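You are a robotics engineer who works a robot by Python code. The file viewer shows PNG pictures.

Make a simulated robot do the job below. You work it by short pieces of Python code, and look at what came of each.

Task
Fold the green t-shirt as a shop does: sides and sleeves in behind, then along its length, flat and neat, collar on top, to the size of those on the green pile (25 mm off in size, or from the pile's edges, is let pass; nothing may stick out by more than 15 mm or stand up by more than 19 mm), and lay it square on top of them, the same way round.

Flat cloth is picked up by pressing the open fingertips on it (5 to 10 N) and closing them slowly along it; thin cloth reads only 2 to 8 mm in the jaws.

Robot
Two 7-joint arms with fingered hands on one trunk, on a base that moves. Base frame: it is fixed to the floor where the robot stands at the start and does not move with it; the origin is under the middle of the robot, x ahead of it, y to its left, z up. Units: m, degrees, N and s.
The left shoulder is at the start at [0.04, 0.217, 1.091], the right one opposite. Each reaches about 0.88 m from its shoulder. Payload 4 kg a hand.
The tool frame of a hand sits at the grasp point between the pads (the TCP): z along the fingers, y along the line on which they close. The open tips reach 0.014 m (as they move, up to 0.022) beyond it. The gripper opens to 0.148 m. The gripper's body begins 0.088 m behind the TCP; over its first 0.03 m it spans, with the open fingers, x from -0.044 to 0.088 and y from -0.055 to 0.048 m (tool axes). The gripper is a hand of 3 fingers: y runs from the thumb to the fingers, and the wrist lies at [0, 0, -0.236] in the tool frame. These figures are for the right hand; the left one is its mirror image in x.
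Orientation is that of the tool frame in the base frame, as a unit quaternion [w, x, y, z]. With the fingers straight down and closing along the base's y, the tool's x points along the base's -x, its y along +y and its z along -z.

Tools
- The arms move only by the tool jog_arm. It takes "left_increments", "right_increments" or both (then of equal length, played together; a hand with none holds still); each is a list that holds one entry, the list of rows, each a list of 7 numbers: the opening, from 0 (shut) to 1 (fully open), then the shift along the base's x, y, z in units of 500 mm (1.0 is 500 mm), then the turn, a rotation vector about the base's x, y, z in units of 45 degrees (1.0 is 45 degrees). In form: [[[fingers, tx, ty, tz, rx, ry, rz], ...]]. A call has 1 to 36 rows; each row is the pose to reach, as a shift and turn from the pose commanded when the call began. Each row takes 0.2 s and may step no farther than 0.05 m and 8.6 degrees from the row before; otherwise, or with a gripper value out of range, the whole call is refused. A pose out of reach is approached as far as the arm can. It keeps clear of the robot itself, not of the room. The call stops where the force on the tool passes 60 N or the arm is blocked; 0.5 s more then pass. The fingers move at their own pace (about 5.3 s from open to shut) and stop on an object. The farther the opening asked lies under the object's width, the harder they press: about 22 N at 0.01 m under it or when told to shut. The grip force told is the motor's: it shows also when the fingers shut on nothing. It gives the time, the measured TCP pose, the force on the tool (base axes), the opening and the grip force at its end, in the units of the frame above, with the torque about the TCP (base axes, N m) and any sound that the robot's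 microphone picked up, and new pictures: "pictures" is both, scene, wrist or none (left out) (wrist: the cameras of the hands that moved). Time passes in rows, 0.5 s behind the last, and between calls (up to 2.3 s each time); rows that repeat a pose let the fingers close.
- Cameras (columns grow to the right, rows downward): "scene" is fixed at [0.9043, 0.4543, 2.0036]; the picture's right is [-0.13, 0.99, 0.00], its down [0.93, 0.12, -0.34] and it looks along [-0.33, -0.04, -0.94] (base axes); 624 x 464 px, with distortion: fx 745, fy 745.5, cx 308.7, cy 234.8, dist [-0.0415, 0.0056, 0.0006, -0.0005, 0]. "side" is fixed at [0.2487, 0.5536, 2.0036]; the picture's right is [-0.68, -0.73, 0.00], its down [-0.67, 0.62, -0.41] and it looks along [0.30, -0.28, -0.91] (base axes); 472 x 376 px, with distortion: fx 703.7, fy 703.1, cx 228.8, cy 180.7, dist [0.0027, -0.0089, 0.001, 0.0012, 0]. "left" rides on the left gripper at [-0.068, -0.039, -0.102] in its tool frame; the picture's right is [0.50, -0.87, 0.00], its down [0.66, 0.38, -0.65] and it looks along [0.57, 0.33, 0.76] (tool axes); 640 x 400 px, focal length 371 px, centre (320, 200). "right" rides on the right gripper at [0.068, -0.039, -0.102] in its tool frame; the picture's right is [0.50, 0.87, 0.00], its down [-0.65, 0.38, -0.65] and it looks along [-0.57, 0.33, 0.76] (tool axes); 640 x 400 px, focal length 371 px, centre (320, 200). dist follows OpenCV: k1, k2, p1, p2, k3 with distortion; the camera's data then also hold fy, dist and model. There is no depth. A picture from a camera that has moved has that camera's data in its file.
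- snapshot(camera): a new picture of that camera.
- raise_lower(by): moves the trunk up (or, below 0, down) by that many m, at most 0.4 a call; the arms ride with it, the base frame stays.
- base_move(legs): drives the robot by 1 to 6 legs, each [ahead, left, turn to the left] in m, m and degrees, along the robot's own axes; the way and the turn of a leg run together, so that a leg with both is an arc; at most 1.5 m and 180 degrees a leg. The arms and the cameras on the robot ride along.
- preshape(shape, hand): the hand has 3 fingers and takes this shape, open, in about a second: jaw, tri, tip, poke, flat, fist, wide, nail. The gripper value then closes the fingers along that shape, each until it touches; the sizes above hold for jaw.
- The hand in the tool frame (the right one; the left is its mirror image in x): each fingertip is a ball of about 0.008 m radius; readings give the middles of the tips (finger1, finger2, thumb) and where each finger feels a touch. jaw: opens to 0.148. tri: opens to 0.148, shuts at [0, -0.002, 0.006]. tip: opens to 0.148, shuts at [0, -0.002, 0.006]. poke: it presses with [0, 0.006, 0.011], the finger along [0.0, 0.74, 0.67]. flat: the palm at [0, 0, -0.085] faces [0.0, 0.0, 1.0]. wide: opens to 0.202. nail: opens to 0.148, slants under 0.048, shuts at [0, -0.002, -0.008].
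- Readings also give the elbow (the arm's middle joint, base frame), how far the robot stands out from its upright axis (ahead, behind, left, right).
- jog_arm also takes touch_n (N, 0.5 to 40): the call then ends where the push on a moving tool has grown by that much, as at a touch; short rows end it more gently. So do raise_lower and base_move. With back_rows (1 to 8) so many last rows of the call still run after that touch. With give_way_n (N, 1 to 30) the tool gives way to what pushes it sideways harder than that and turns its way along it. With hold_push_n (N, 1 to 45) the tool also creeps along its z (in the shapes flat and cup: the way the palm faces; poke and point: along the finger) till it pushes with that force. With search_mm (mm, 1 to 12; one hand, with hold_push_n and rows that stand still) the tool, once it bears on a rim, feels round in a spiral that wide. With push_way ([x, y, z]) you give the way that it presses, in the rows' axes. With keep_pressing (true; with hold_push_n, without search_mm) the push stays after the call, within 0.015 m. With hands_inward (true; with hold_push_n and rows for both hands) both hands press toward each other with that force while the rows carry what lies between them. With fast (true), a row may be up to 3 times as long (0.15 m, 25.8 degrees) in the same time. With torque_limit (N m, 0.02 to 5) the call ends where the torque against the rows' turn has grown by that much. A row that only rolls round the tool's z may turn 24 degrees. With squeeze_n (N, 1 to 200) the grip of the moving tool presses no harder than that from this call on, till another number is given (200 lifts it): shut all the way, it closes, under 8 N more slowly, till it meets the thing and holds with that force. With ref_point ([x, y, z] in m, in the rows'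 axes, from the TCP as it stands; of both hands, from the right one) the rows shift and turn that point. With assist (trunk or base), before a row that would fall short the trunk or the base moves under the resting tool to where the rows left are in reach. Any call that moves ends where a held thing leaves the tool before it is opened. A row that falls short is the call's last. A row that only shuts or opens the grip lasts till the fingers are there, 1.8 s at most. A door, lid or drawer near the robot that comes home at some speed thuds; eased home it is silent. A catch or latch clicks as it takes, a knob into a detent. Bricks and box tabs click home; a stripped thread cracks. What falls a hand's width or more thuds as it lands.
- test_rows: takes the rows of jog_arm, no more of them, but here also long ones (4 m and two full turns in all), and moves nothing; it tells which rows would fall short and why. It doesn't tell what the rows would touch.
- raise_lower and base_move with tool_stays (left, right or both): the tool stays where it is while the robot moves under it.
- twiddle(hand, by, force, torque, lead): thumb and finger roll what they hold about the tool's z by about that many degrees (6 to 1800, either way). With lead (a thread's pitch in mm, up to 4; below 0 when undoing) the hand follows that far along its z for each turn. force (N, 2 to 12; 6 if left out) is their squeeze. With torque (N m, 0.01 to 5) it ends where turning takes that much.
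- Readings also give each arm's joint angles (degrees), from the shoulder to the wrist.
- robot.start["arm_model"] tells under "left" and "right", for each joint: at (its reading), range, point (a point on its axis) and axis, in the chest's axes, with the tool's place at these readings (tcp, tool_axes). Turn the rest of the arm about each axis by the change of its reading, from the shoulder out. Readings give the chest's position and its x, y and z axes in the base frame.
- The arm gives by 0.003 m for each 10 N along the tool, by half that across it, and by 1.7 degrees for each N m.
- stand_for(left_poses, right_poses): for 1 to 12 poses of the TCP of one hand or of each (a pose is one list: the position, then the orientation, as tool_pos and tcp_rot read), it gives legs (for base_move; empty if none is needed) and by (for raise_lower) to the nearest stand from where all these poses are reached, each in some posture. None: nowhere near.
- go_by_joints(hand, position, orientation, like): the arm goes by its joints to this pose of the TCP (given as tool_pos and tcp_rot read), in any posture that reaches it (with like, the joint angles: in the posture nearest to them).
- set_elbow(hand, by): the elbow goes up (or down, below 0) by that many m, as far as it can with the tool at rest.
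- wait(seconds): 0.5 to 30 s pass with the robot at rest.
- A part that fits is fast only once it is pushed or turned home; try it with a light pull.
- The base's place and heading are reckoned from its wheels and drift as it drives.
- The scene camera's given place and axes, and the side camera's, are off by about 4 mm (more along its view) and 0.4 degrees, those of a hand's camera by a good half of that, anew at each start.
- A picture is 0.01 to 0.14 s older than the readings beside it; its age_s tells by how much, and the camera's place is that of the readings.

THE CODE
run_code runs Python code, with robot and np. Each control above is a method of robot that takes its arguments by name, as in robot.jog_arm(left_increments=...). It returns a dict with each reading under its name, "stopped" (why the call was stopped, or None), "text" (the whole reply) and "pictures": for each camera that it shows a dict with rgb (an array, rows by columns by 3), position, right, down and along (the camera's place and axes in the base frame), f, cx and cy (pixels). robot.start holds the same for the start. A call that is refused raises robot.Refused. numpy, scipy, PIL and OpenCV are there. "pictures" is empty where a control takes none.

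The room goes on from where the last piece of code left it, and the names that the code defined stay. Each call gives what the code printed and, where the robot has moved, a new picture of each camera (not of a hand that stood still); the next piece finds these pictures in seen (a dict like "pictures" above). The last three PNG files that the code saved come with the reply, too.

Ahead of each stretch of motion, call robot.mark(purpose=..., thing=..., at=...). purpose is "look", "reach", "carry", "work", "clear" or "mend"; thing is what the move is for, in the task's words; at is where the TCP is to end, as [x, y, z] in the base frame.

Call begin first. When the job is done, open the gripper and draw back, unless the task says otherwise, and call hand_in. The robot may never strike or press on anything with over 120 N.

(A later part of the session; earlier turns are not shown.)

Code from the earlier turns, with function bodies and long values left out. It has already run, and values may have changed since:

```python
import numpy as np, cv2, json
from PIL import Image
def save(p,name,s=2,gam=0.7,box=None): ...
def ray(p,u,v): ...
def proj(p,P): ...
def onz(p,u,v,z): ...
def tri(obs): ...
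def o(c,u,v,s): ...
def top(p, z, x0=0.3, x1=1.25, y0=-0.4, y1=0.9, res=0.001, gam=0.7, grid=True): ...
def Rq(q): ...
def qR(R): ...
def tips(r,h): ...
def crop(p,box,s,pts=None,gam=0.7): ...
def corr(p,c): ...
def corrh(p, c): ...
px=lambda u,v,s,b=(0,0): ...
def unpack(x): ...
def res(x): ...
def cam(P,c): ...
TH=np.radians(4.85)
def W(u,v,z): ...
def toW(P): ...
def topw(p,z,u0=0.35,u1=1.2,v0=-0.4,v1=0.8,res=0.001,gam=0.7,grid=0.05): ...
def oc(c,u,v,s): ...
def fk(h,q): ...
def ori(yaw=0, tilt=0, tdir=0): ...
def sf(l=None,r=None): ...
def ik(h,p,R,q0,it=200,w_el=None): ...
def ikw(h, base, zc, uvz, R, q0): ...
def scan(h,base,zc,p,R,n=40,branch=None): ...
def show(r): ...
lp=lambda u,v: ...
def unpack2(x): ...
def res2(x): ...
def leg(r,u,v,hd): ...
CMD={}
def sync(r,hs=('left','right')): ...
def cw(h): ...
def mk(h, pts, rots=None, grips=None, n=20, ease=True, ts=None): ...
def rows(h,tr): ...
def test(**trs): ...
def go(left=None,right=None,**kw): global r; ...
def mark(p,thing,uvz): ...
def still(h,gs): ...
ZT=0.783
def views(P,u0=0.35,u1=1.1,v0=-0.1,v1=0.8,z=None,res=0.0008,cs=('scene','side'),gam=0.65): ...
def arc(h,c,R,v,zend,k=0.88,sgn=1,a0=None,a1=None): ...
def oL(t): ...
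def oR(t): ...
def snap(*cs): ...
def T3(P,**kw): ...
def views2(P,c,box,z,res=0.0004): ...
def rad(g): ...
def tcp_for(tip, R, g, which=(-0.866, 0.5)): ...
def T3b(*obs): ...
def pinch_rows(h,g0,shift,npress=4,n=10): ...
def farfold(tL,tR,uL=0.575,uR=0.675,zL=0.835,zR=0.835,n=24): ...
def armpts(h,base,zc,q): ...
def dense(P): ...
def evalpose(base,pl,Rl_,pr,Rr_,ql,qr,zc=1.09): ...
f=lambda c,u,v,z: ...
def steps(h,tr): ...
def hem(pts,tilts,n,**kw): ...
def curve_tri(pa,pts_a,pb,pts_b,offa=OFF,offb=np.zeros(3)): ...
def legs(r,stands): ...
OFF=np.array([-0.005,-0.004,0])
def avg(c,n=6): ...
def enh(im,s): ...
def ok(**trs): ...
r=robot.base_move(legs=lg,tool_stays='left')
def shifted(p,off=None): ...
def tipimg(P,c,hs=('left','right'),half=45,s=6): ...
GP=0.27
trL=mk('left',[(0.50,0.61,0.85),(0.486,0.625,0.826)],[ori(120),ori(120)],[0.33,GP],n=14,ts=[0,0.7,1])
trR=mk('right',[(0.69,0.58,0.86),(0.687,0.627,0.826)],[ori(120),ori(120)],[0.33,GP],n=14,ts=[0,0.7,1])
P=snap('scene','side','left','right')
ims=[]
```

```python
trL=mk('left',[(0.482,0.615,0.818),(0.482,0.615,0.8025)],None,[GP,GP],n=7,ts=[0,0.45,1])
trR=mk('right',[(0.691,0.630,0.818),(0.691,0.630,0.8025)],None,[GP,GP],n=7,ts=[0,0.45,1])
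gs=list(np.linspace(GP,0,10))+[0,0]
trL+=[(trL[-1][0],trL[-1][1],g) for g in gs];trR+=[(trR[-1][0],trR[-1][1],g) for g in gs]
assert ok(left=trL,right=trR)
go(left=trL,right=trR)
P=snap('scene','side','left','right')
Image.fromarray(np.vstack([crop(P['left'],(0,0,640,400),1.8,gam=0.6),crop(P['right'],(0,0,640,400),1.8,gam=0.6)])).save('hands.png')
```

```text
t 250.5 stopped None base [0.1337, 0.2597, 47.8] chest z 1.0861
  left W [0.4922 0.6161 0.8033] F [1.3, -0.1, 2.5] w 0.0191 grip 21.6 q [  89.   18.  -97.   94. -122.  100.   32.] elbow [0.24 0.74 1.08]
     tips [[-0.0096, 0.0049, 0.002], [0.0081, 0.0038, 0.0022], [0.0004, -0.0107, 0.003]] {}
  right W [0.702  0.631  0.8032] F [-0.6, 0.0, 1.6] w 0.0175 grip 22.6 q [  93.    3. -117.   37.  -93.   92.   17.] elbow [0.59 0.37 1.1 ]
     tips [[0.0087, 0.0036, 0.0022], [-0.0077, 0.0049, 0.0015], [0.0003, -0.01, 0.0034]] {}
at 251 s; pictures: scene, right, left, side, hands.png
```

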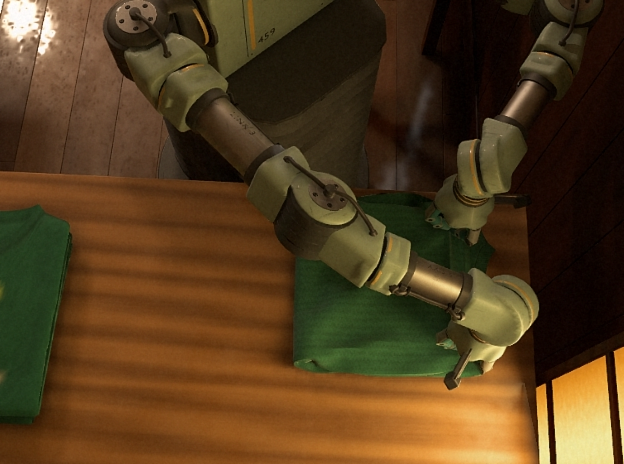

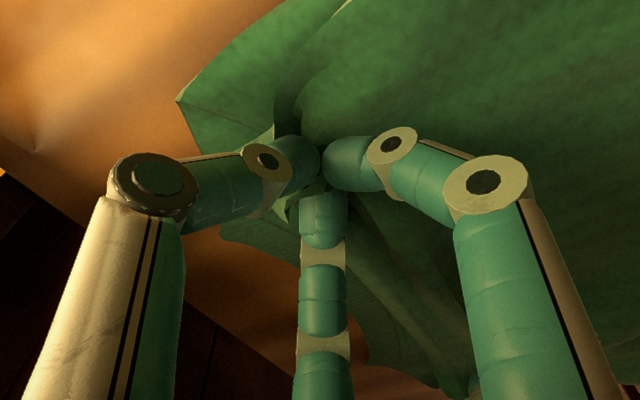

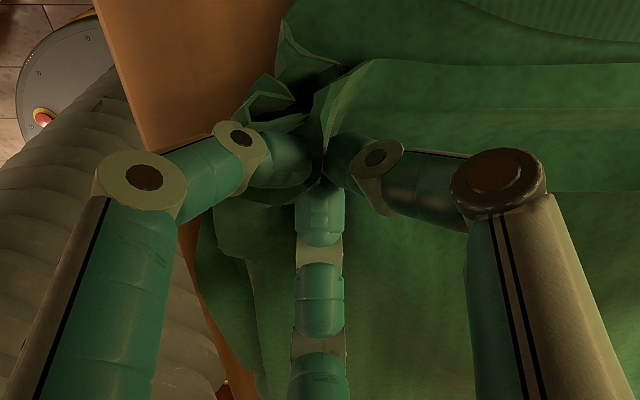

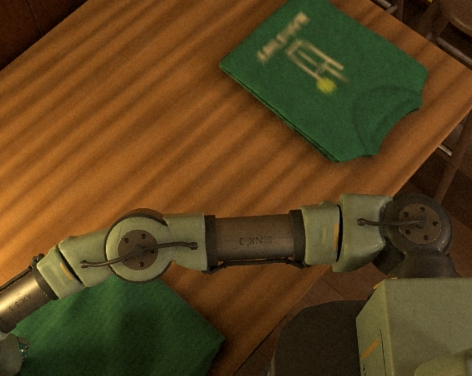

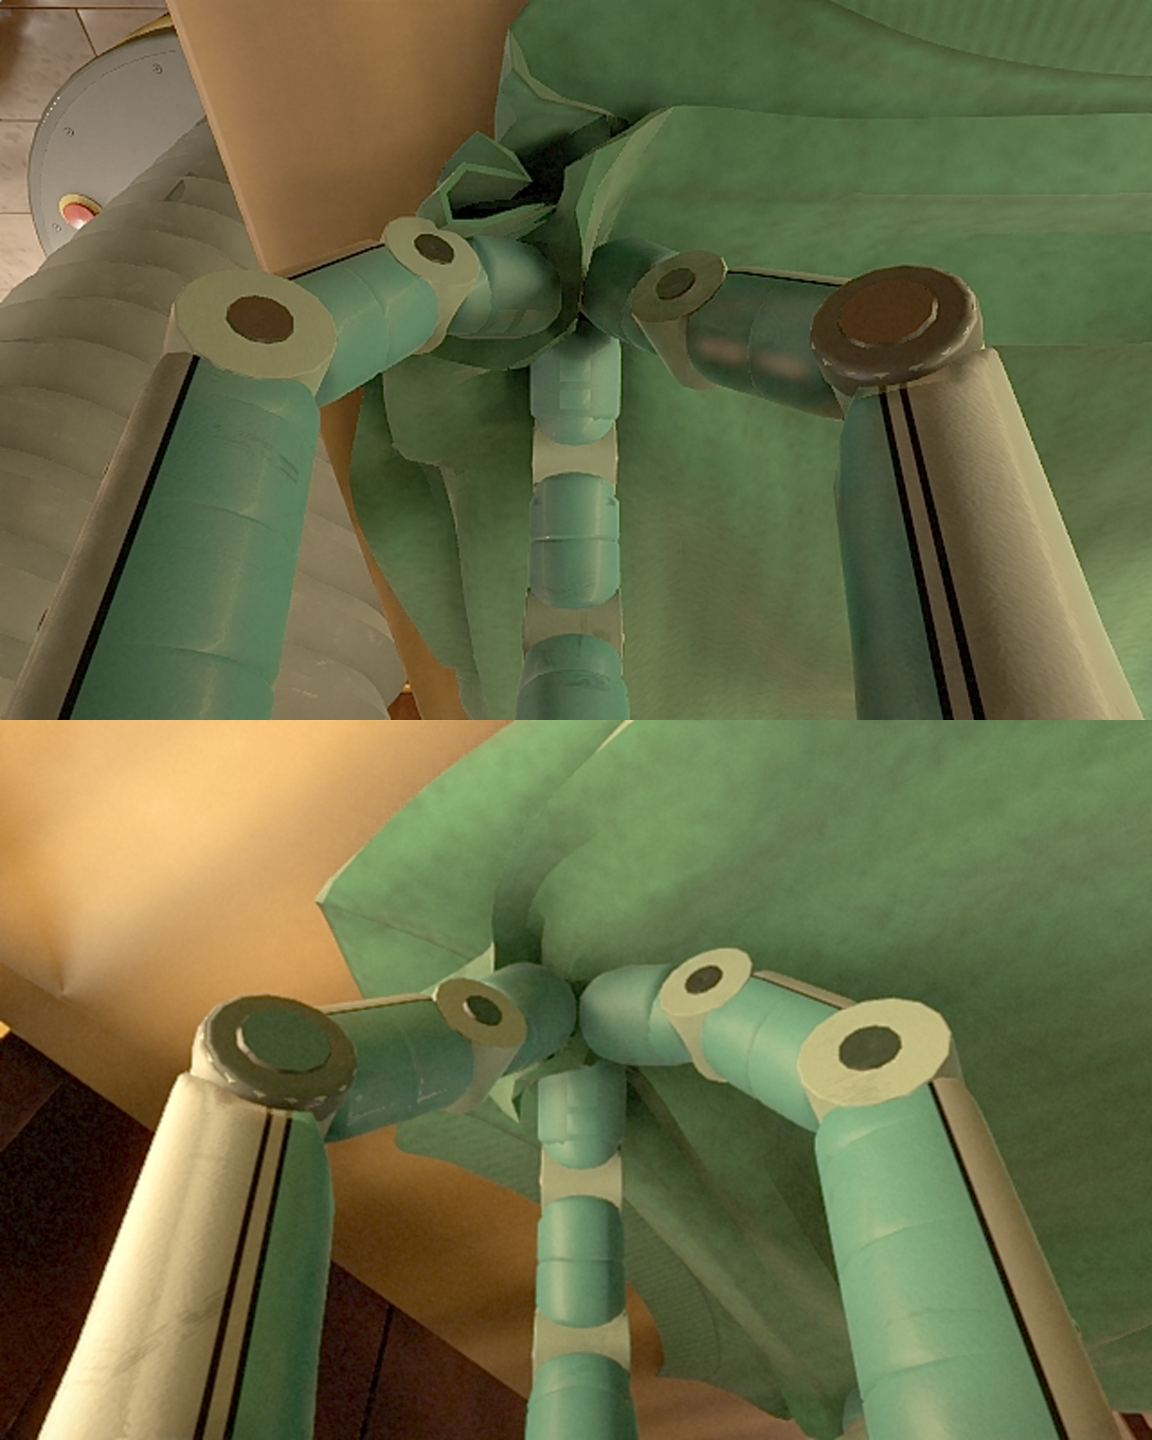

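```python
mark('mend','green t-shirt (open the hem half)',(0.486,0.06,0.81))
trL=mk('left',[(0.483,0.608,0.84),(0.487,0.56,0.92)],None,[0,0],n=9)
trR=mk('right',[(0.690,0.621,0.84),(0.690,0.568,0.92)],None,[0,0],n=9)
assert ok(left=trL,right=trR)
go(left=trL,right=trR)
P=snap('scene','side','left','right')
Image.fromarray(np.vstack([crop(P['left'],(0,0,640,400),1.8,gam=0.6),crop(P['right'],(0,0,640,400),1.8,gam=0.6)])).save('hands.png')
Image.fromarray(crop(P['scene'],(260,160,560,420),4,gam=0.6)).save('a.png')
```

```text
t 254.4 stopped None base [0.1337, 0.2597, 47.8] chest z 1.0861
  left W [0.4974 0.5609 0.9202] F [0.3, -0.1, -0.3] w 0.0179 grip 22.2 q [ 101.   13.  -91.   96. -115.  109.   35.] elbow [0.26 0.72 1.15]
     tips [[-0.0096, 0.0049, 0.002], [0.0081, 0.0038, 0.0022], [0.0004, -0.0107, 0.003]] {}
  right W [0.7006 0.569  0.9201] F [-0.6, -0.2, -0.1] w 0.0172 grip 22.1 q [ 109.   17. -117.   63.  -93.   96.   24.] elbow [0.64 0.29 1.19]
     tips [[0.0087, 0.0036, 0.0022], [-0.0077, 0.0049, 0.0015], [0.0003, -0.01, 0.0034]] {}
at 254 s; pictures: scene, right, left, side, hands.png, a.png
```

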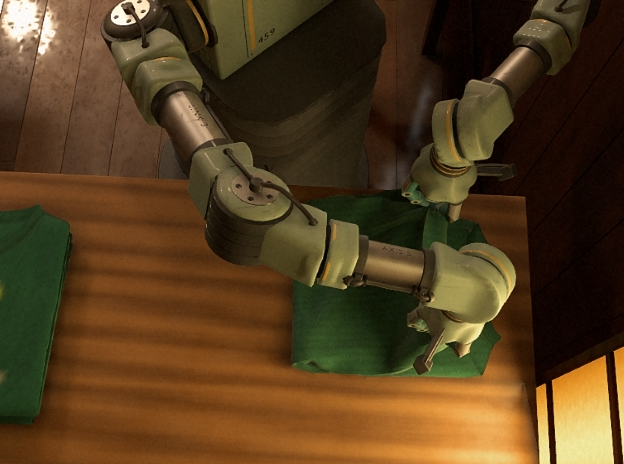

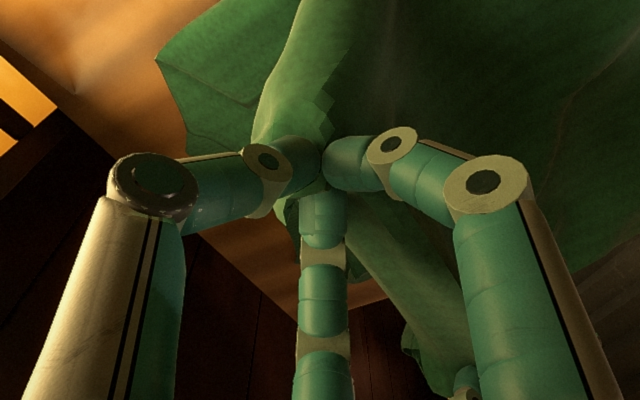

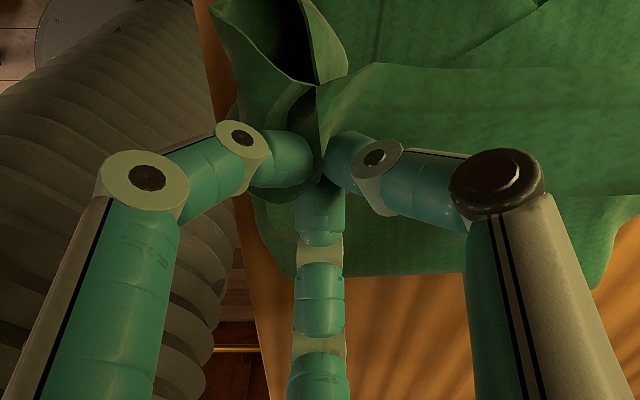

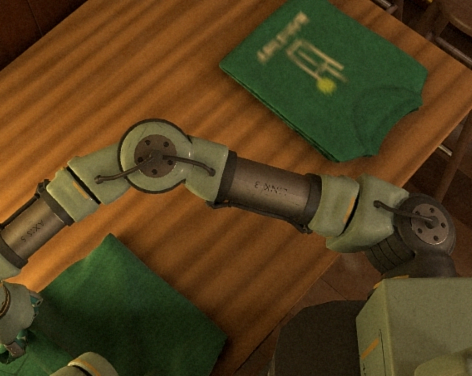

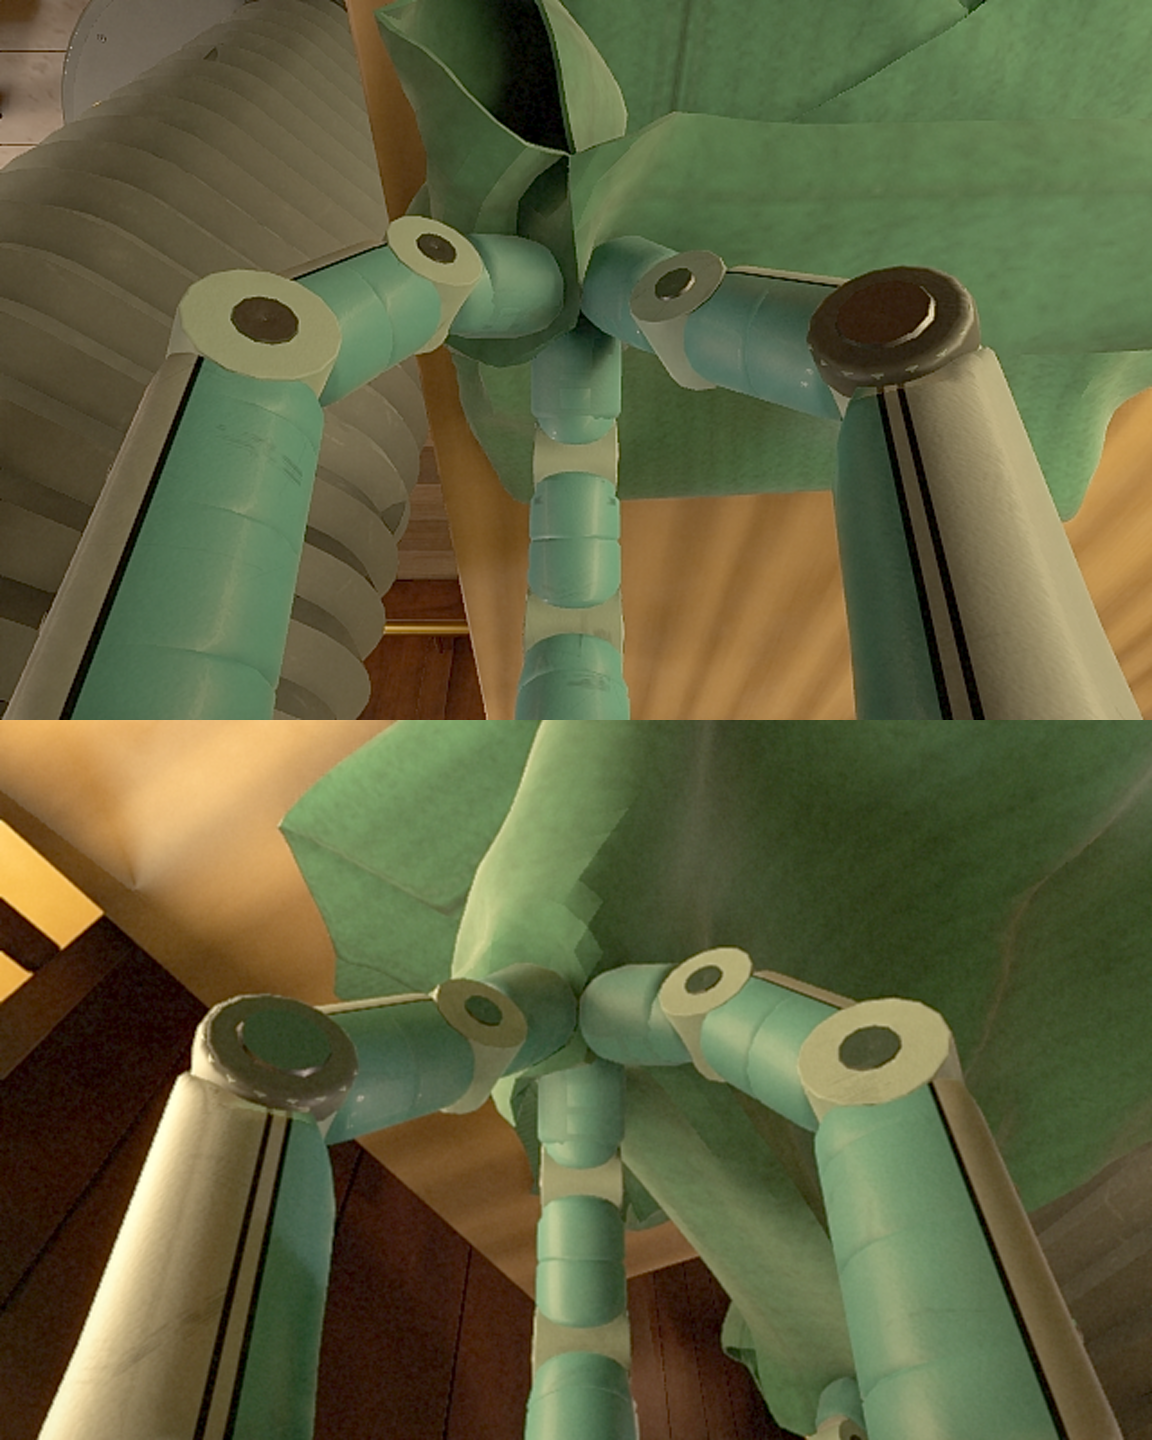

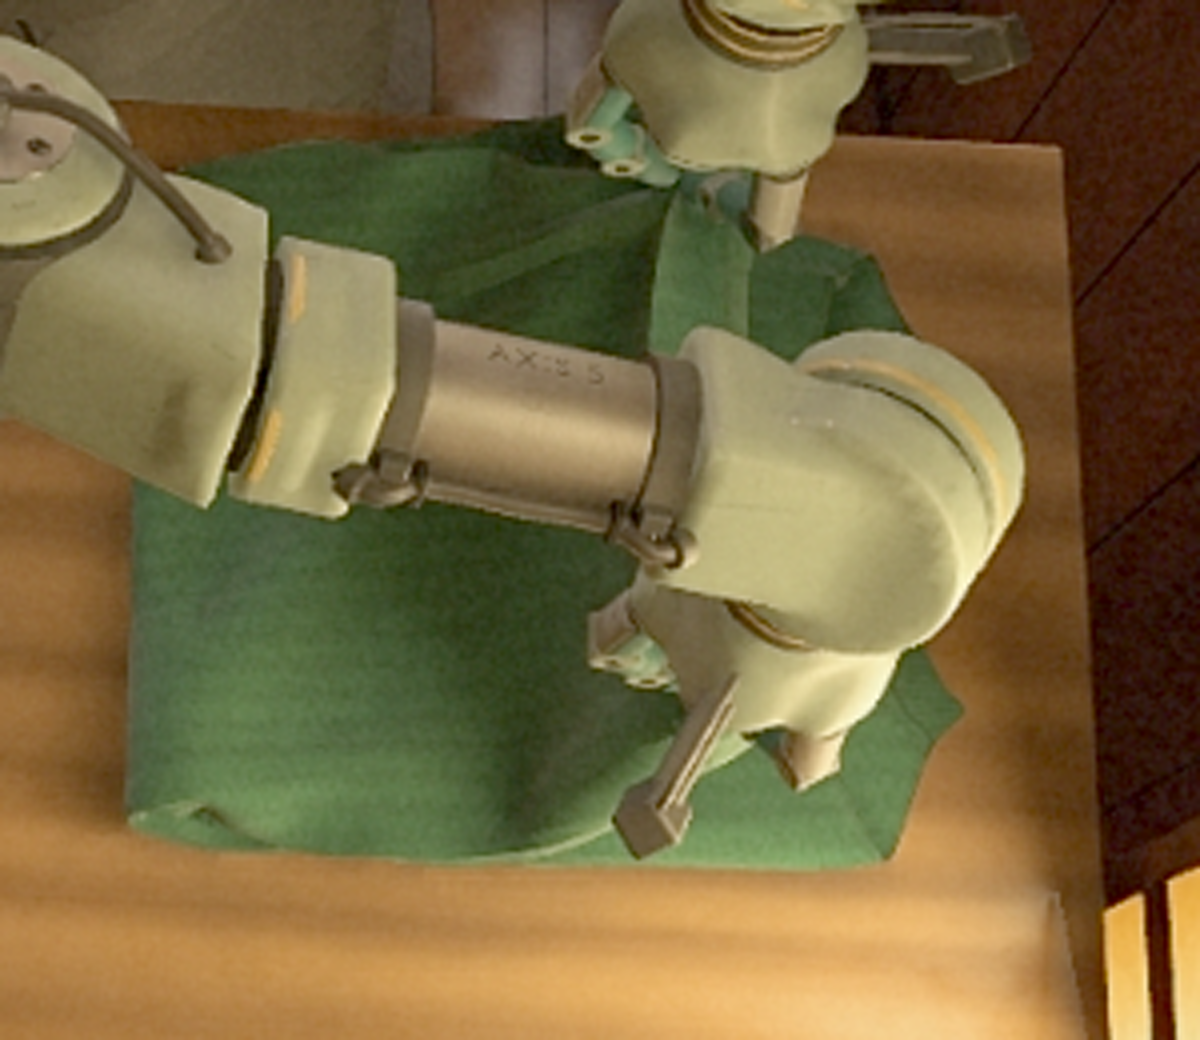

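```python
trL=mk('left',[(0.488,0.52,0.985)],None,[0],n=6)
trR=mk('right',[(0.690,0.525,0.985)],None,[0],n=6)
assert ok(left=trL,right=trR)
go(left=trL,right=trR)
x,y,hd=r['robot x, y, heading'];bw=toW(np.array([x,y,0]));print(bw)
lg=[leg(r,0.151,bw[1]-0.33,hd-np.degrees(TH))];print(lg)
r=robot.base_move(legs=lg);sync(r);show(r)
P=snap('scene','side','left','right')
Image.fromarray(np.vstack([crop(P['left'],(0,0,640,400),1.8,gam=0.6),crop(P['right'],(0,0,640,400),1.8,gam=0.6)])).save('hands.png')
views(P,0.35,0.85,-0.05,0.8,z=0.79,res=0.0007)
```

```text
t 257.0 stopped None base [0.1337, 0.2597, 47.8] chest z 1.0859
  left W [0.4983 0.5217 0.9851] F [1.0, 0.1, -0.2] w 0.0179 grip 22.1 q [ 107.    8.  -87.   94. -111.  116.   36.] elbow [0.28 0.69 1.2 ]
     tips [[-0.0096, 0.0049, 0.002], [0.0081, 0.0038, 0.0022], [0.0004, -0.0107, 0.003]] {}
  right W [0.7009 0.5257 0.9857] F [-0.5, 0.3, -0.5] w 0.0172 grip 21.5 q [ 118.   22. -117.   71.  -93.  102.   22.] elbow [0.64 0.25 1.24]
     tips [[0.0087, 0.0036, 0.0022], [-0.0077, 0.0049, 0.0015], [0.0003, -0.01, 0.0034]] {}
[0.1552 0.2475 0.    ]
[[-0.22790701904455354, -0.23869614241377407, 0.0]]
t 259.0 stopped None base [0.1606, -0.0666, 47.6] chest z 1.0859
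  left W [0.4958 0.1888 0.9854] F [0.1, -0.3, -0.4] w 0.0179 grip 21.6 q [ 107.    9.  -87.   94. -111.  115.   35.] elbow [0.27 0.36 1.19]
     tips [[-0.0096, 0.0049, 0.002], [0.0081, 0.0038, 0.0022], [0.0004, -0.0107, 0.003]] {}
  right W [0.6985 0.1919 0.9863] F [-0.1, -0.7, 0.4] w 0.0168 grip 22.1 q [ 117.   22. -117.   70.  -93.  102.   22.] elbow [ 0.64 -0.08  1.24]
     tips [[0.0087, 0.0036, 0.0022], [-0.0077, 0.0049, 0.0015], [0.0003, -0.01, 0.0034]] {}
at 260 s; pictures: scene, right, left, side, hands.png, top_scene.png, top_side.png
```

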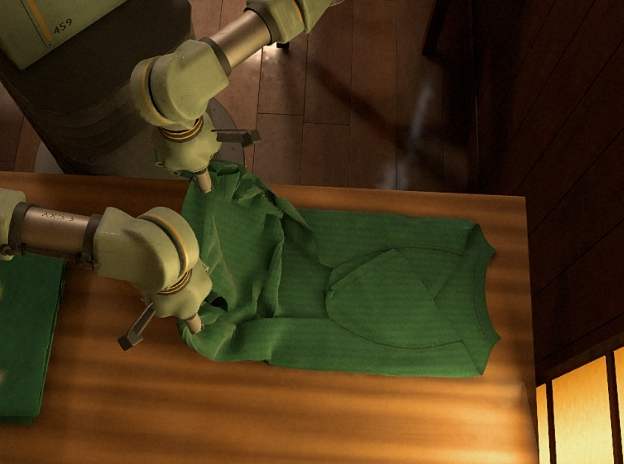

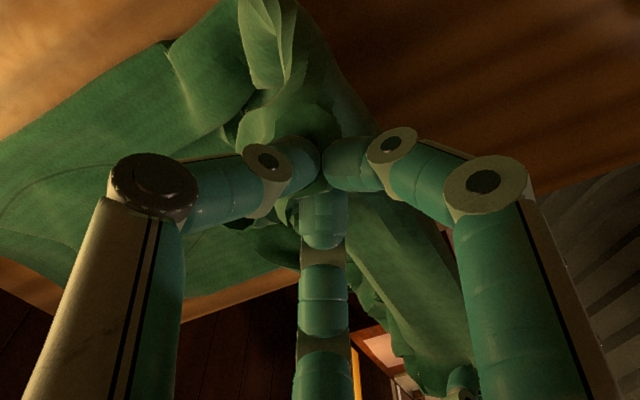

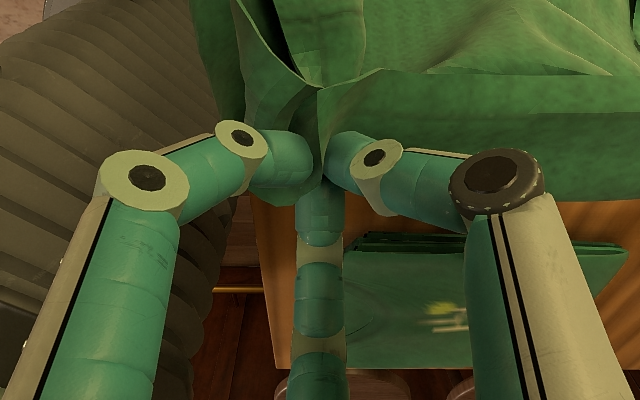

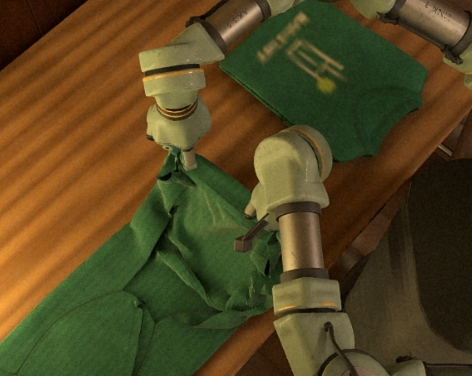

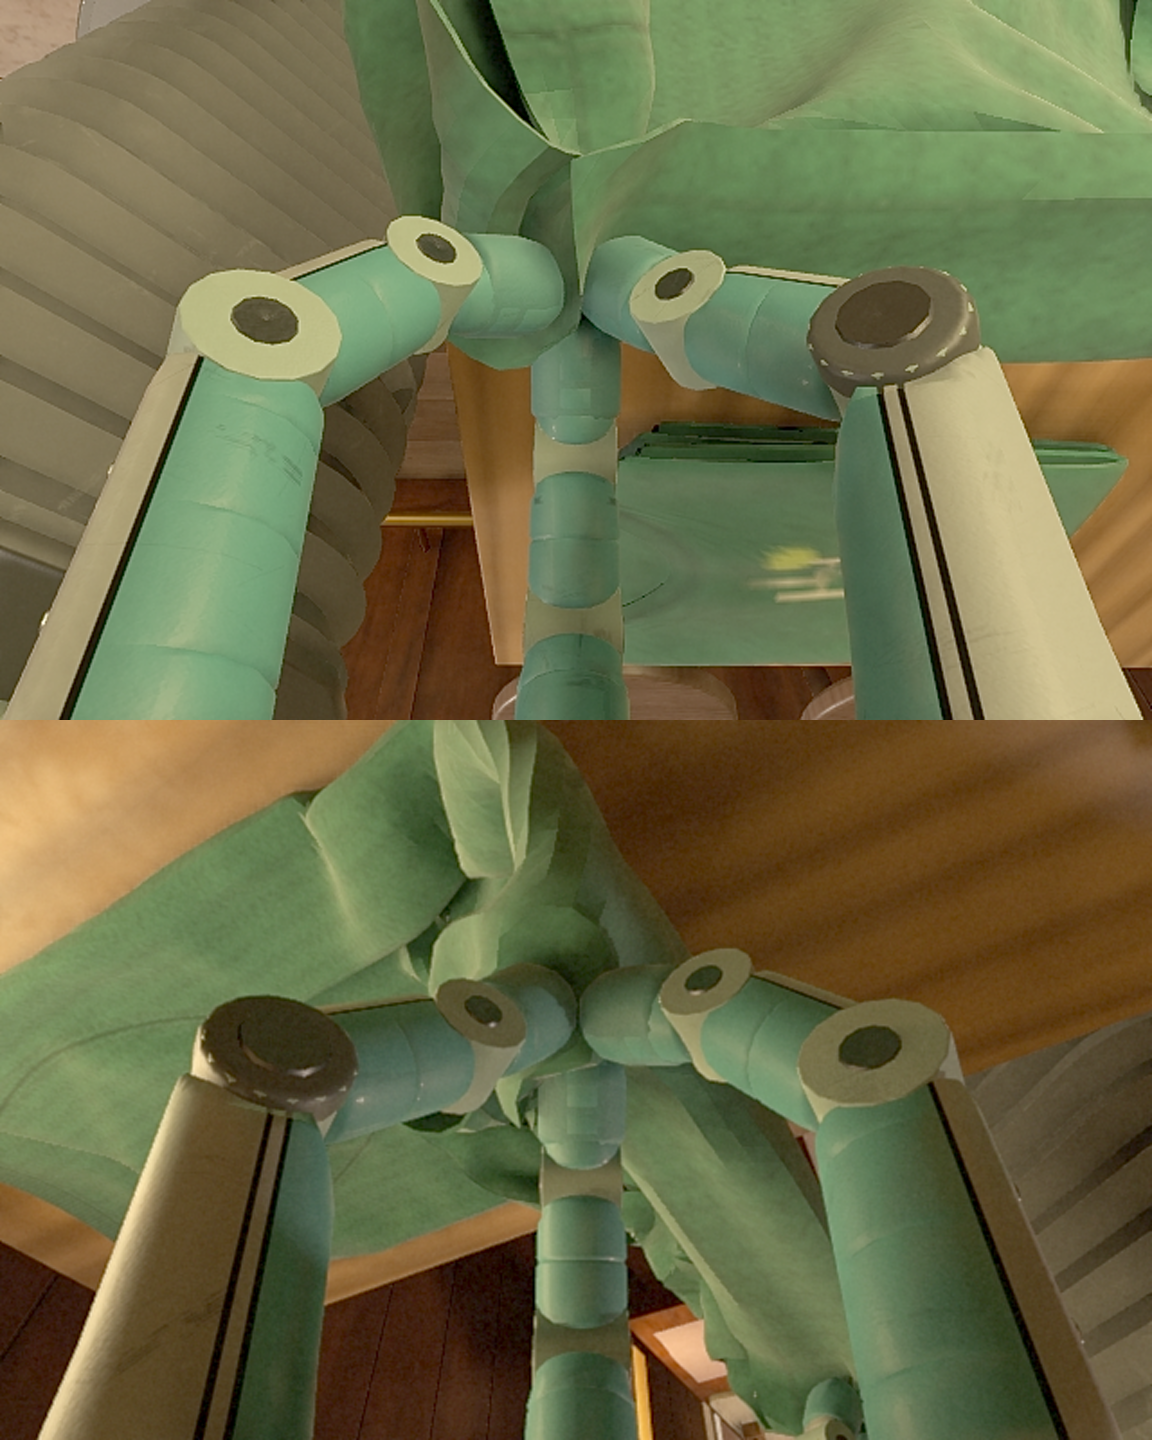

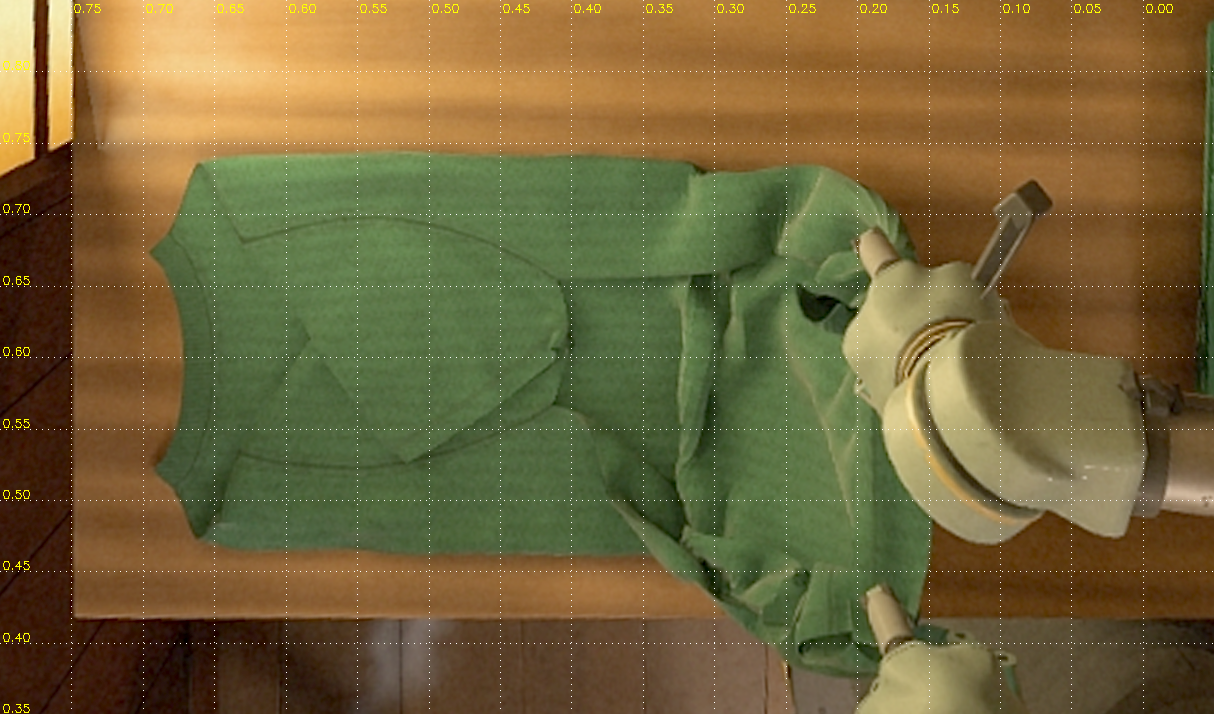

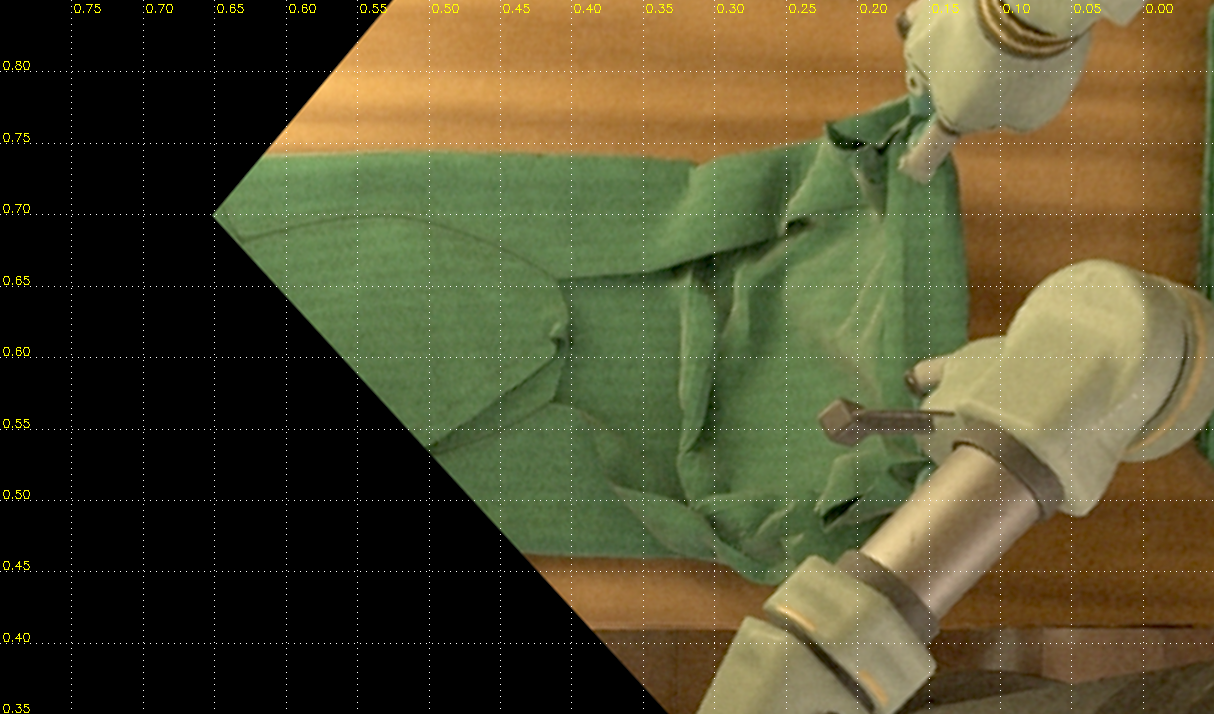

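```python
RL=ori(120,15,90)
trL=mk('left',[(0.492,0.10,0.915),(0.497,0.045,0.815)],[ori(120,8,90),RL],[0,0],n=14)
trR=mk('right',[(0.695,0.10,0.915),(0.701,0.045,0.815)],[ori(120,8,90),RL],[0,0],n=14)
assert ok(left=trL,right=trR)
go(left=trL,right=trR)
P=snap('scene','side','left','right')
Image.fromarray(np.vstack([crop(P['left'],(0,0,640,400),1.8,gam=0.6),crop(P['right'],(0,0,640,400),1.8,gam=0.6)])).save('hands.png')
views(P,0.35,0.85,-0.05,0.8,z=0.79,res=0.0007)
```

```text
t 263.6 stopped None base [0.1562, -0.0658, 47.6] chest z 1.0859
  left W [0.5089 0.0482 0.8143] F [0.6, 0.8, 0.2] w 0.0179 grip 22.0 q [  95.  -18. -102.   94. -128.  110.   64.] elbow [0.38 0.23 1.11]
     tips [[-0.0096, 0.0049, 0.002], [0.0081, 0.0038, 0.0022], [0.0004, -0.0107, 0.003]] {}
  right W [0.7125 0.0482 0.8141] F [-1.4, -0.2, 0.3] w 0.0168 grip 21.3 q [ 103.   58. -116.  109. -108.   69.   43.] elbow [ 0.69 -0.28  1.12]
     tips [[0.0087, 0.0036, 0.0022], [-0.0077, 0.0049, 0.0015], [0.0003, -0.01, 0.0034]] {}
at 264 s; pictures: scene, right, left, side, hands.png, top_scene.png, top_side.png
```

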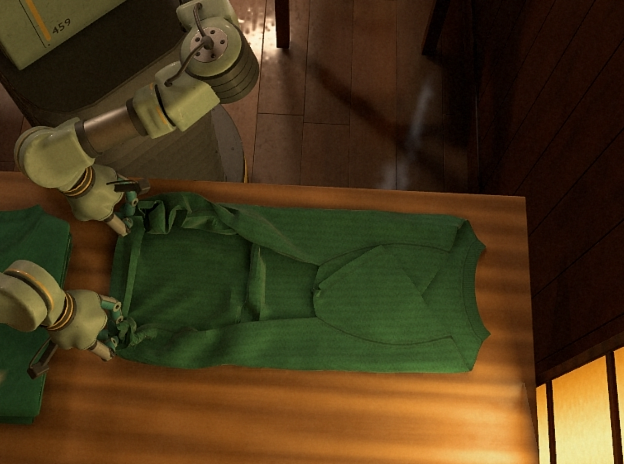

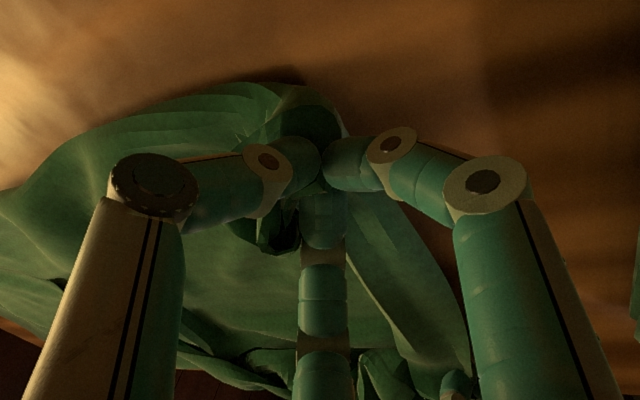

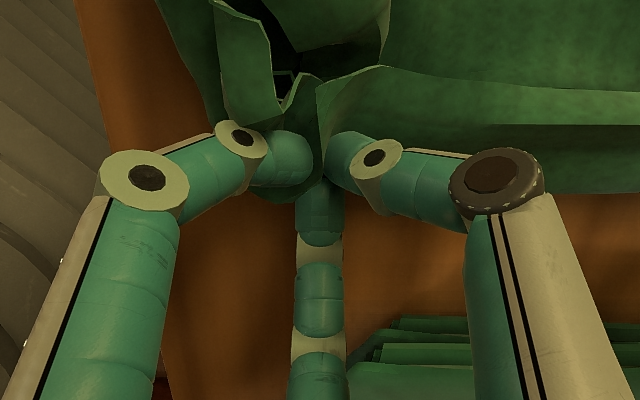

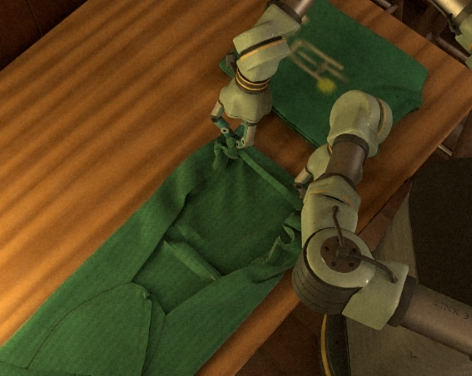

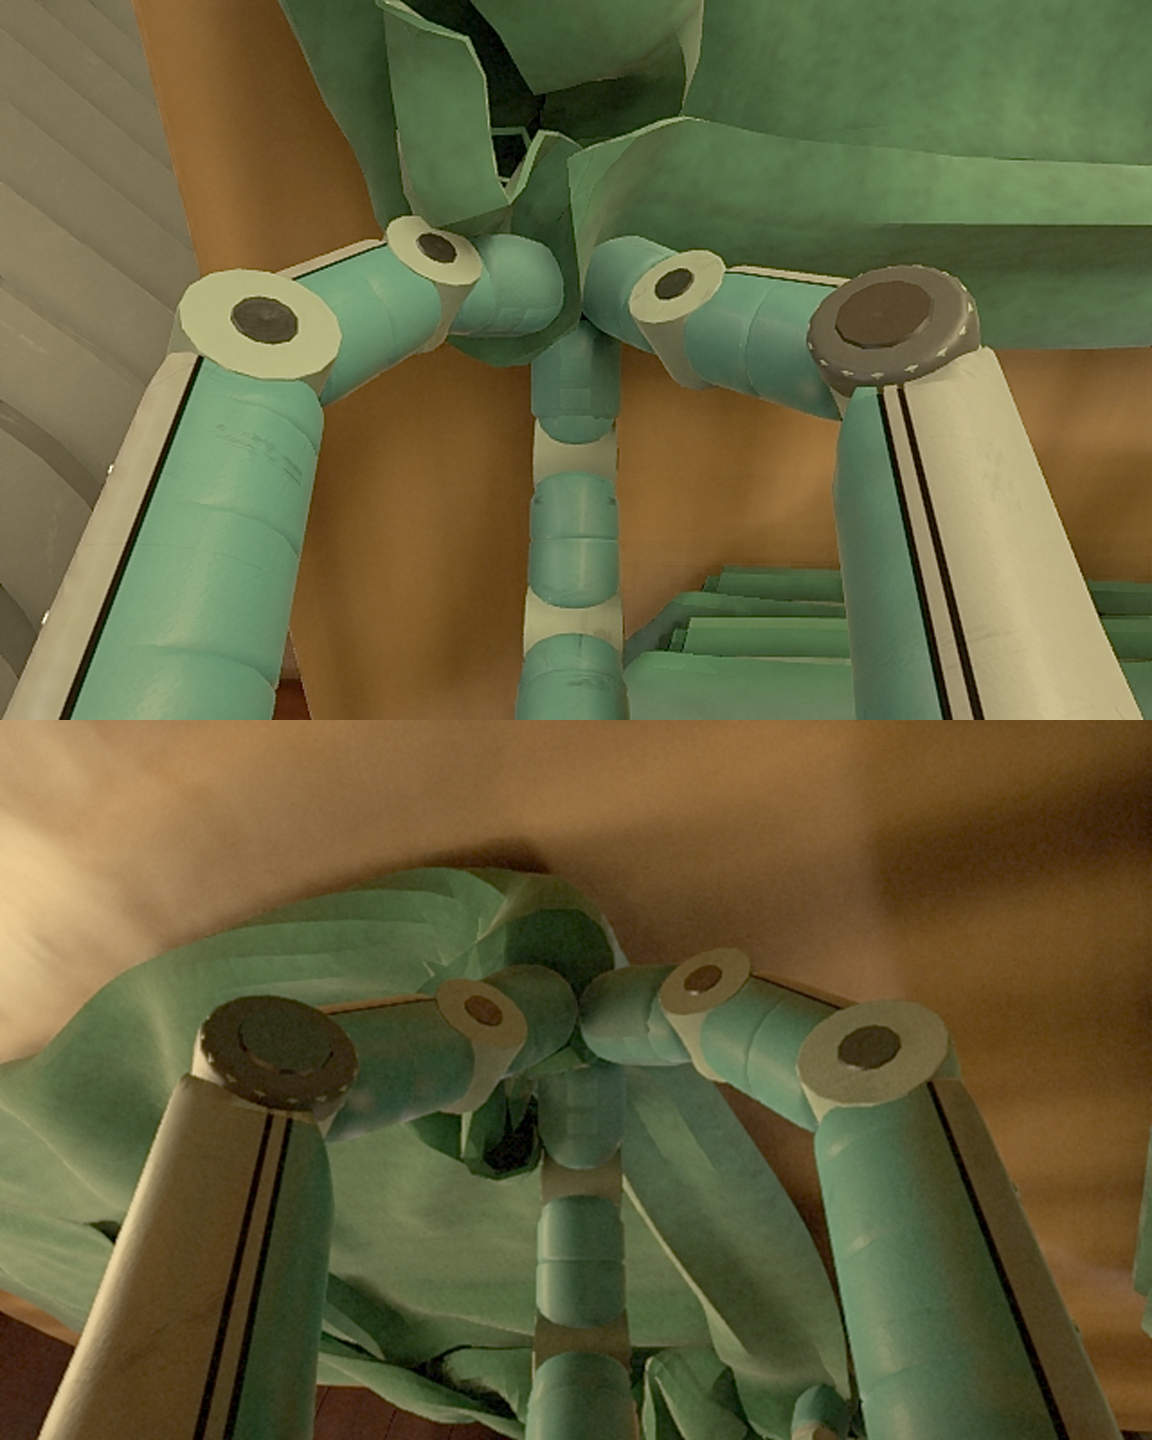

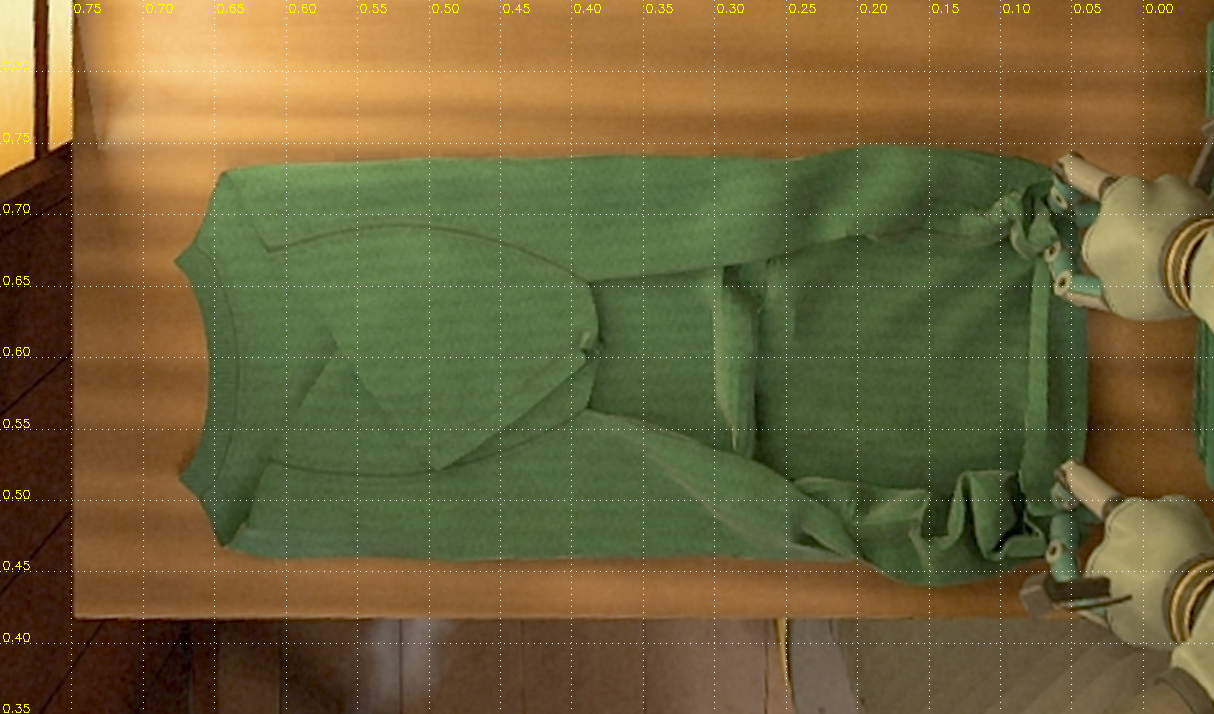

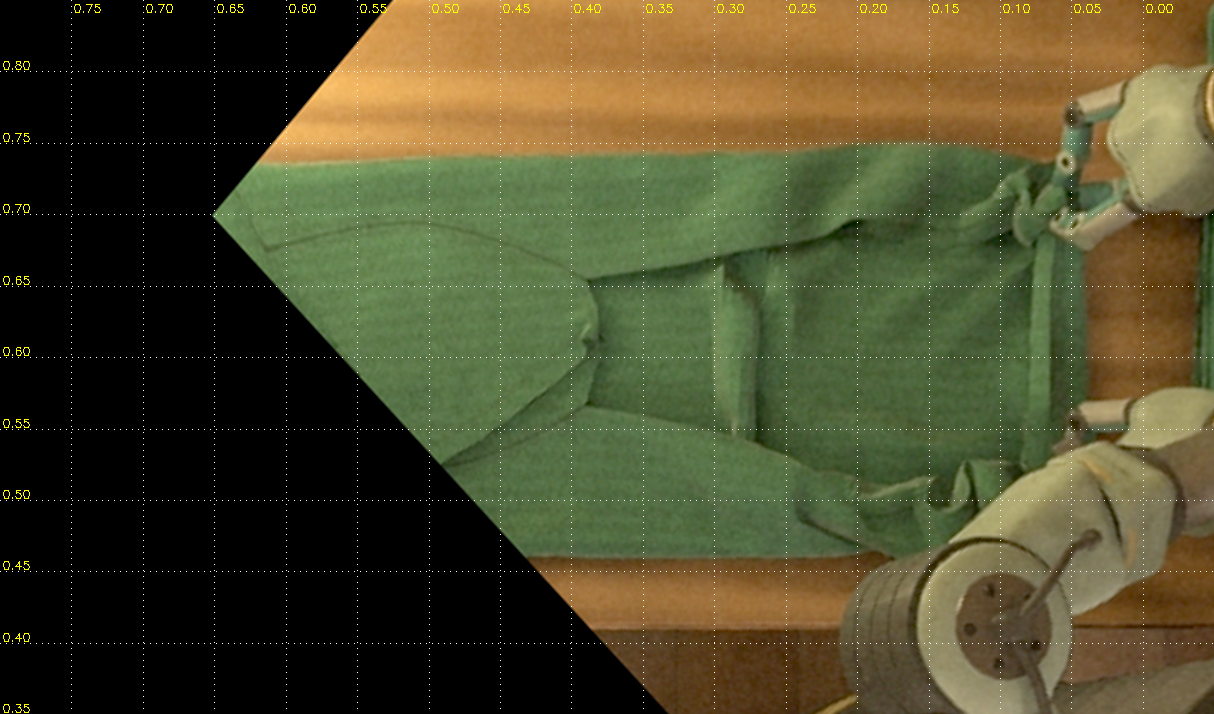

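```python
mark('mend','green t-shirt (let go of the hem)',(0.52,0.0,0.88))
def rel(h,du):
    p=cw(h);R=CMD[h][1]
    out=[(p+[0,0,-0.003],R,0.06),(p+[0,-0.002,-0.004],R,0.12),(p+[0,-0.005,-0.004],R,0.16)]
    for i,(dv,dz) in enumerate([(-0.011,-0.003),(-0.018,-0.001),(-0.026,0.004),(-0.033,0.013),(-0.039,0.027),(-0.044,0.045),(-0.048,0.062),(-0.05,0.072)]):
        out.append((p+[du*i/7,dv,dz],R,min(0.16+0.02*i,0.3)))
    return out
trL=rel('left',0.02);trR=rel('right',0.0)
assert ok(left=trL,right=trR)
go(left=trL,right=trR)
P=snap('scene','side','left','right')
Image.fromarray(np.vstack([crop(P['left'],(0,0,640,400),1.8,gam=0.6),crop(P['right'],(0,0,640,400),1.8,gam=0.6)])).save('hands.png')
views(P,0.39,0.80,-0.08,0.45,z=0.79,res=0.0004)
```

```text
left hand would fall short: row 9, 10, 11 (row 9: joint 2 at its end (1 is at the shoulder); short by 0.019 m and 0.0 degrees; no clear posture reaches the last pose from here; it does with the base -0.071 m ahead and -0.071 to the left; it does with the tool turned by [-3.0, -14.0, -4.0] degrees about the base axes; with assist the robot looks for a place from which the rows are in reach)
left fingertips at the last pose, as now bent (base frame): [[0.517, 0.047, 0.886], [0.529, 0.035, 0.883], [0.536, 0.049, 0.885]]
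right fingertips at the last pose, as now bent (base frame): [[0.711, 0.05, 0.882], [0.701, 0.062, 0.886], [0.718, 0.065, 0.885]]
Traceback (most recent call last):
  File "code107", line 9, in <module>
    assert ok(left=trL,right=trR)
           ~~^^^^^^^^^^^^^^^^^^^^
AssertionError
at 264 s; pictures: scene, side
```

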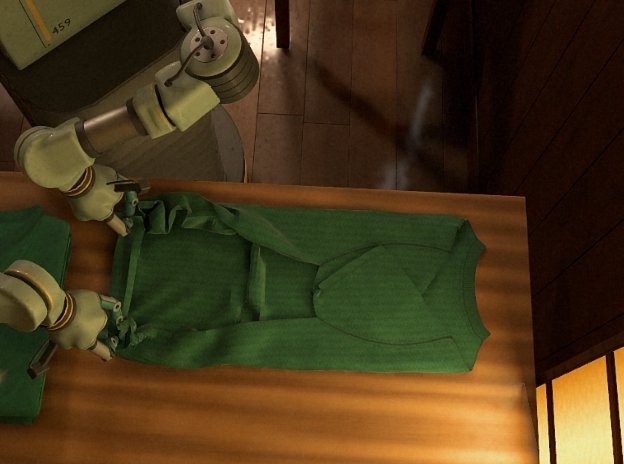

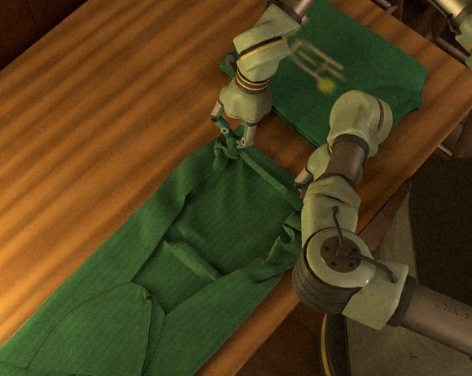

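```python
trL=[(p+[-0.02*max(0,i-3)/7,max(0,i-7)*0.005,0],ori(120,15*(1-max(0,i-2)/8),90),g) for i,(p,R,g) in enumerate(trL)]
assert ok(left=trL,right=trR)
go(left=trL,right=trR)
P=snap('scene','side','left','right')
Image.fromarray(np.vstack([crop(P['left'],(0,0,640,400),1.8,gam=0.6),crop(P['right'],(0,0,640,400),1.8,gam=0.6)])).save('hands.png')
views(P,0.39,0.80,-0.08,0.45,z=0.79,res=0.0004)
```

```text
t 266.4 stopped None base [0.1562, -0.0658, 47.6] chest z 1.0852
  left W [0.5084 0.0134 0.8864] F [0.2, 0.1, 0.0] w 0.0433 grip 0.1 q [  95.  -14.  -87.   96. -121.  110.   61.] elbow [0.37 0.26 1.12]
     tips [[-0.026, 0.0149, 0.0065], [0.0261, 0.0149, 0.0053], [0.0003, -0.0295, 0.006]] {}
  right W [ 0.7119 -0.0018  0.8863] F [-0.7, -0.7, -0.3] w 0.0429 grip 0.0 q [ 115.   66. -116.  114. -105.   81.   35.] elbow [ 0.67 -0.34  1.15]
     tips [[0.0263, 0.015, 0.0061], [-0.0263, 0.0144, 0.0058], [-0.0006, -0.03, 0.006]] {}
at 266 s; pictures: scene, right, left, side, hands.png, top_scene.png, top_side.png
```

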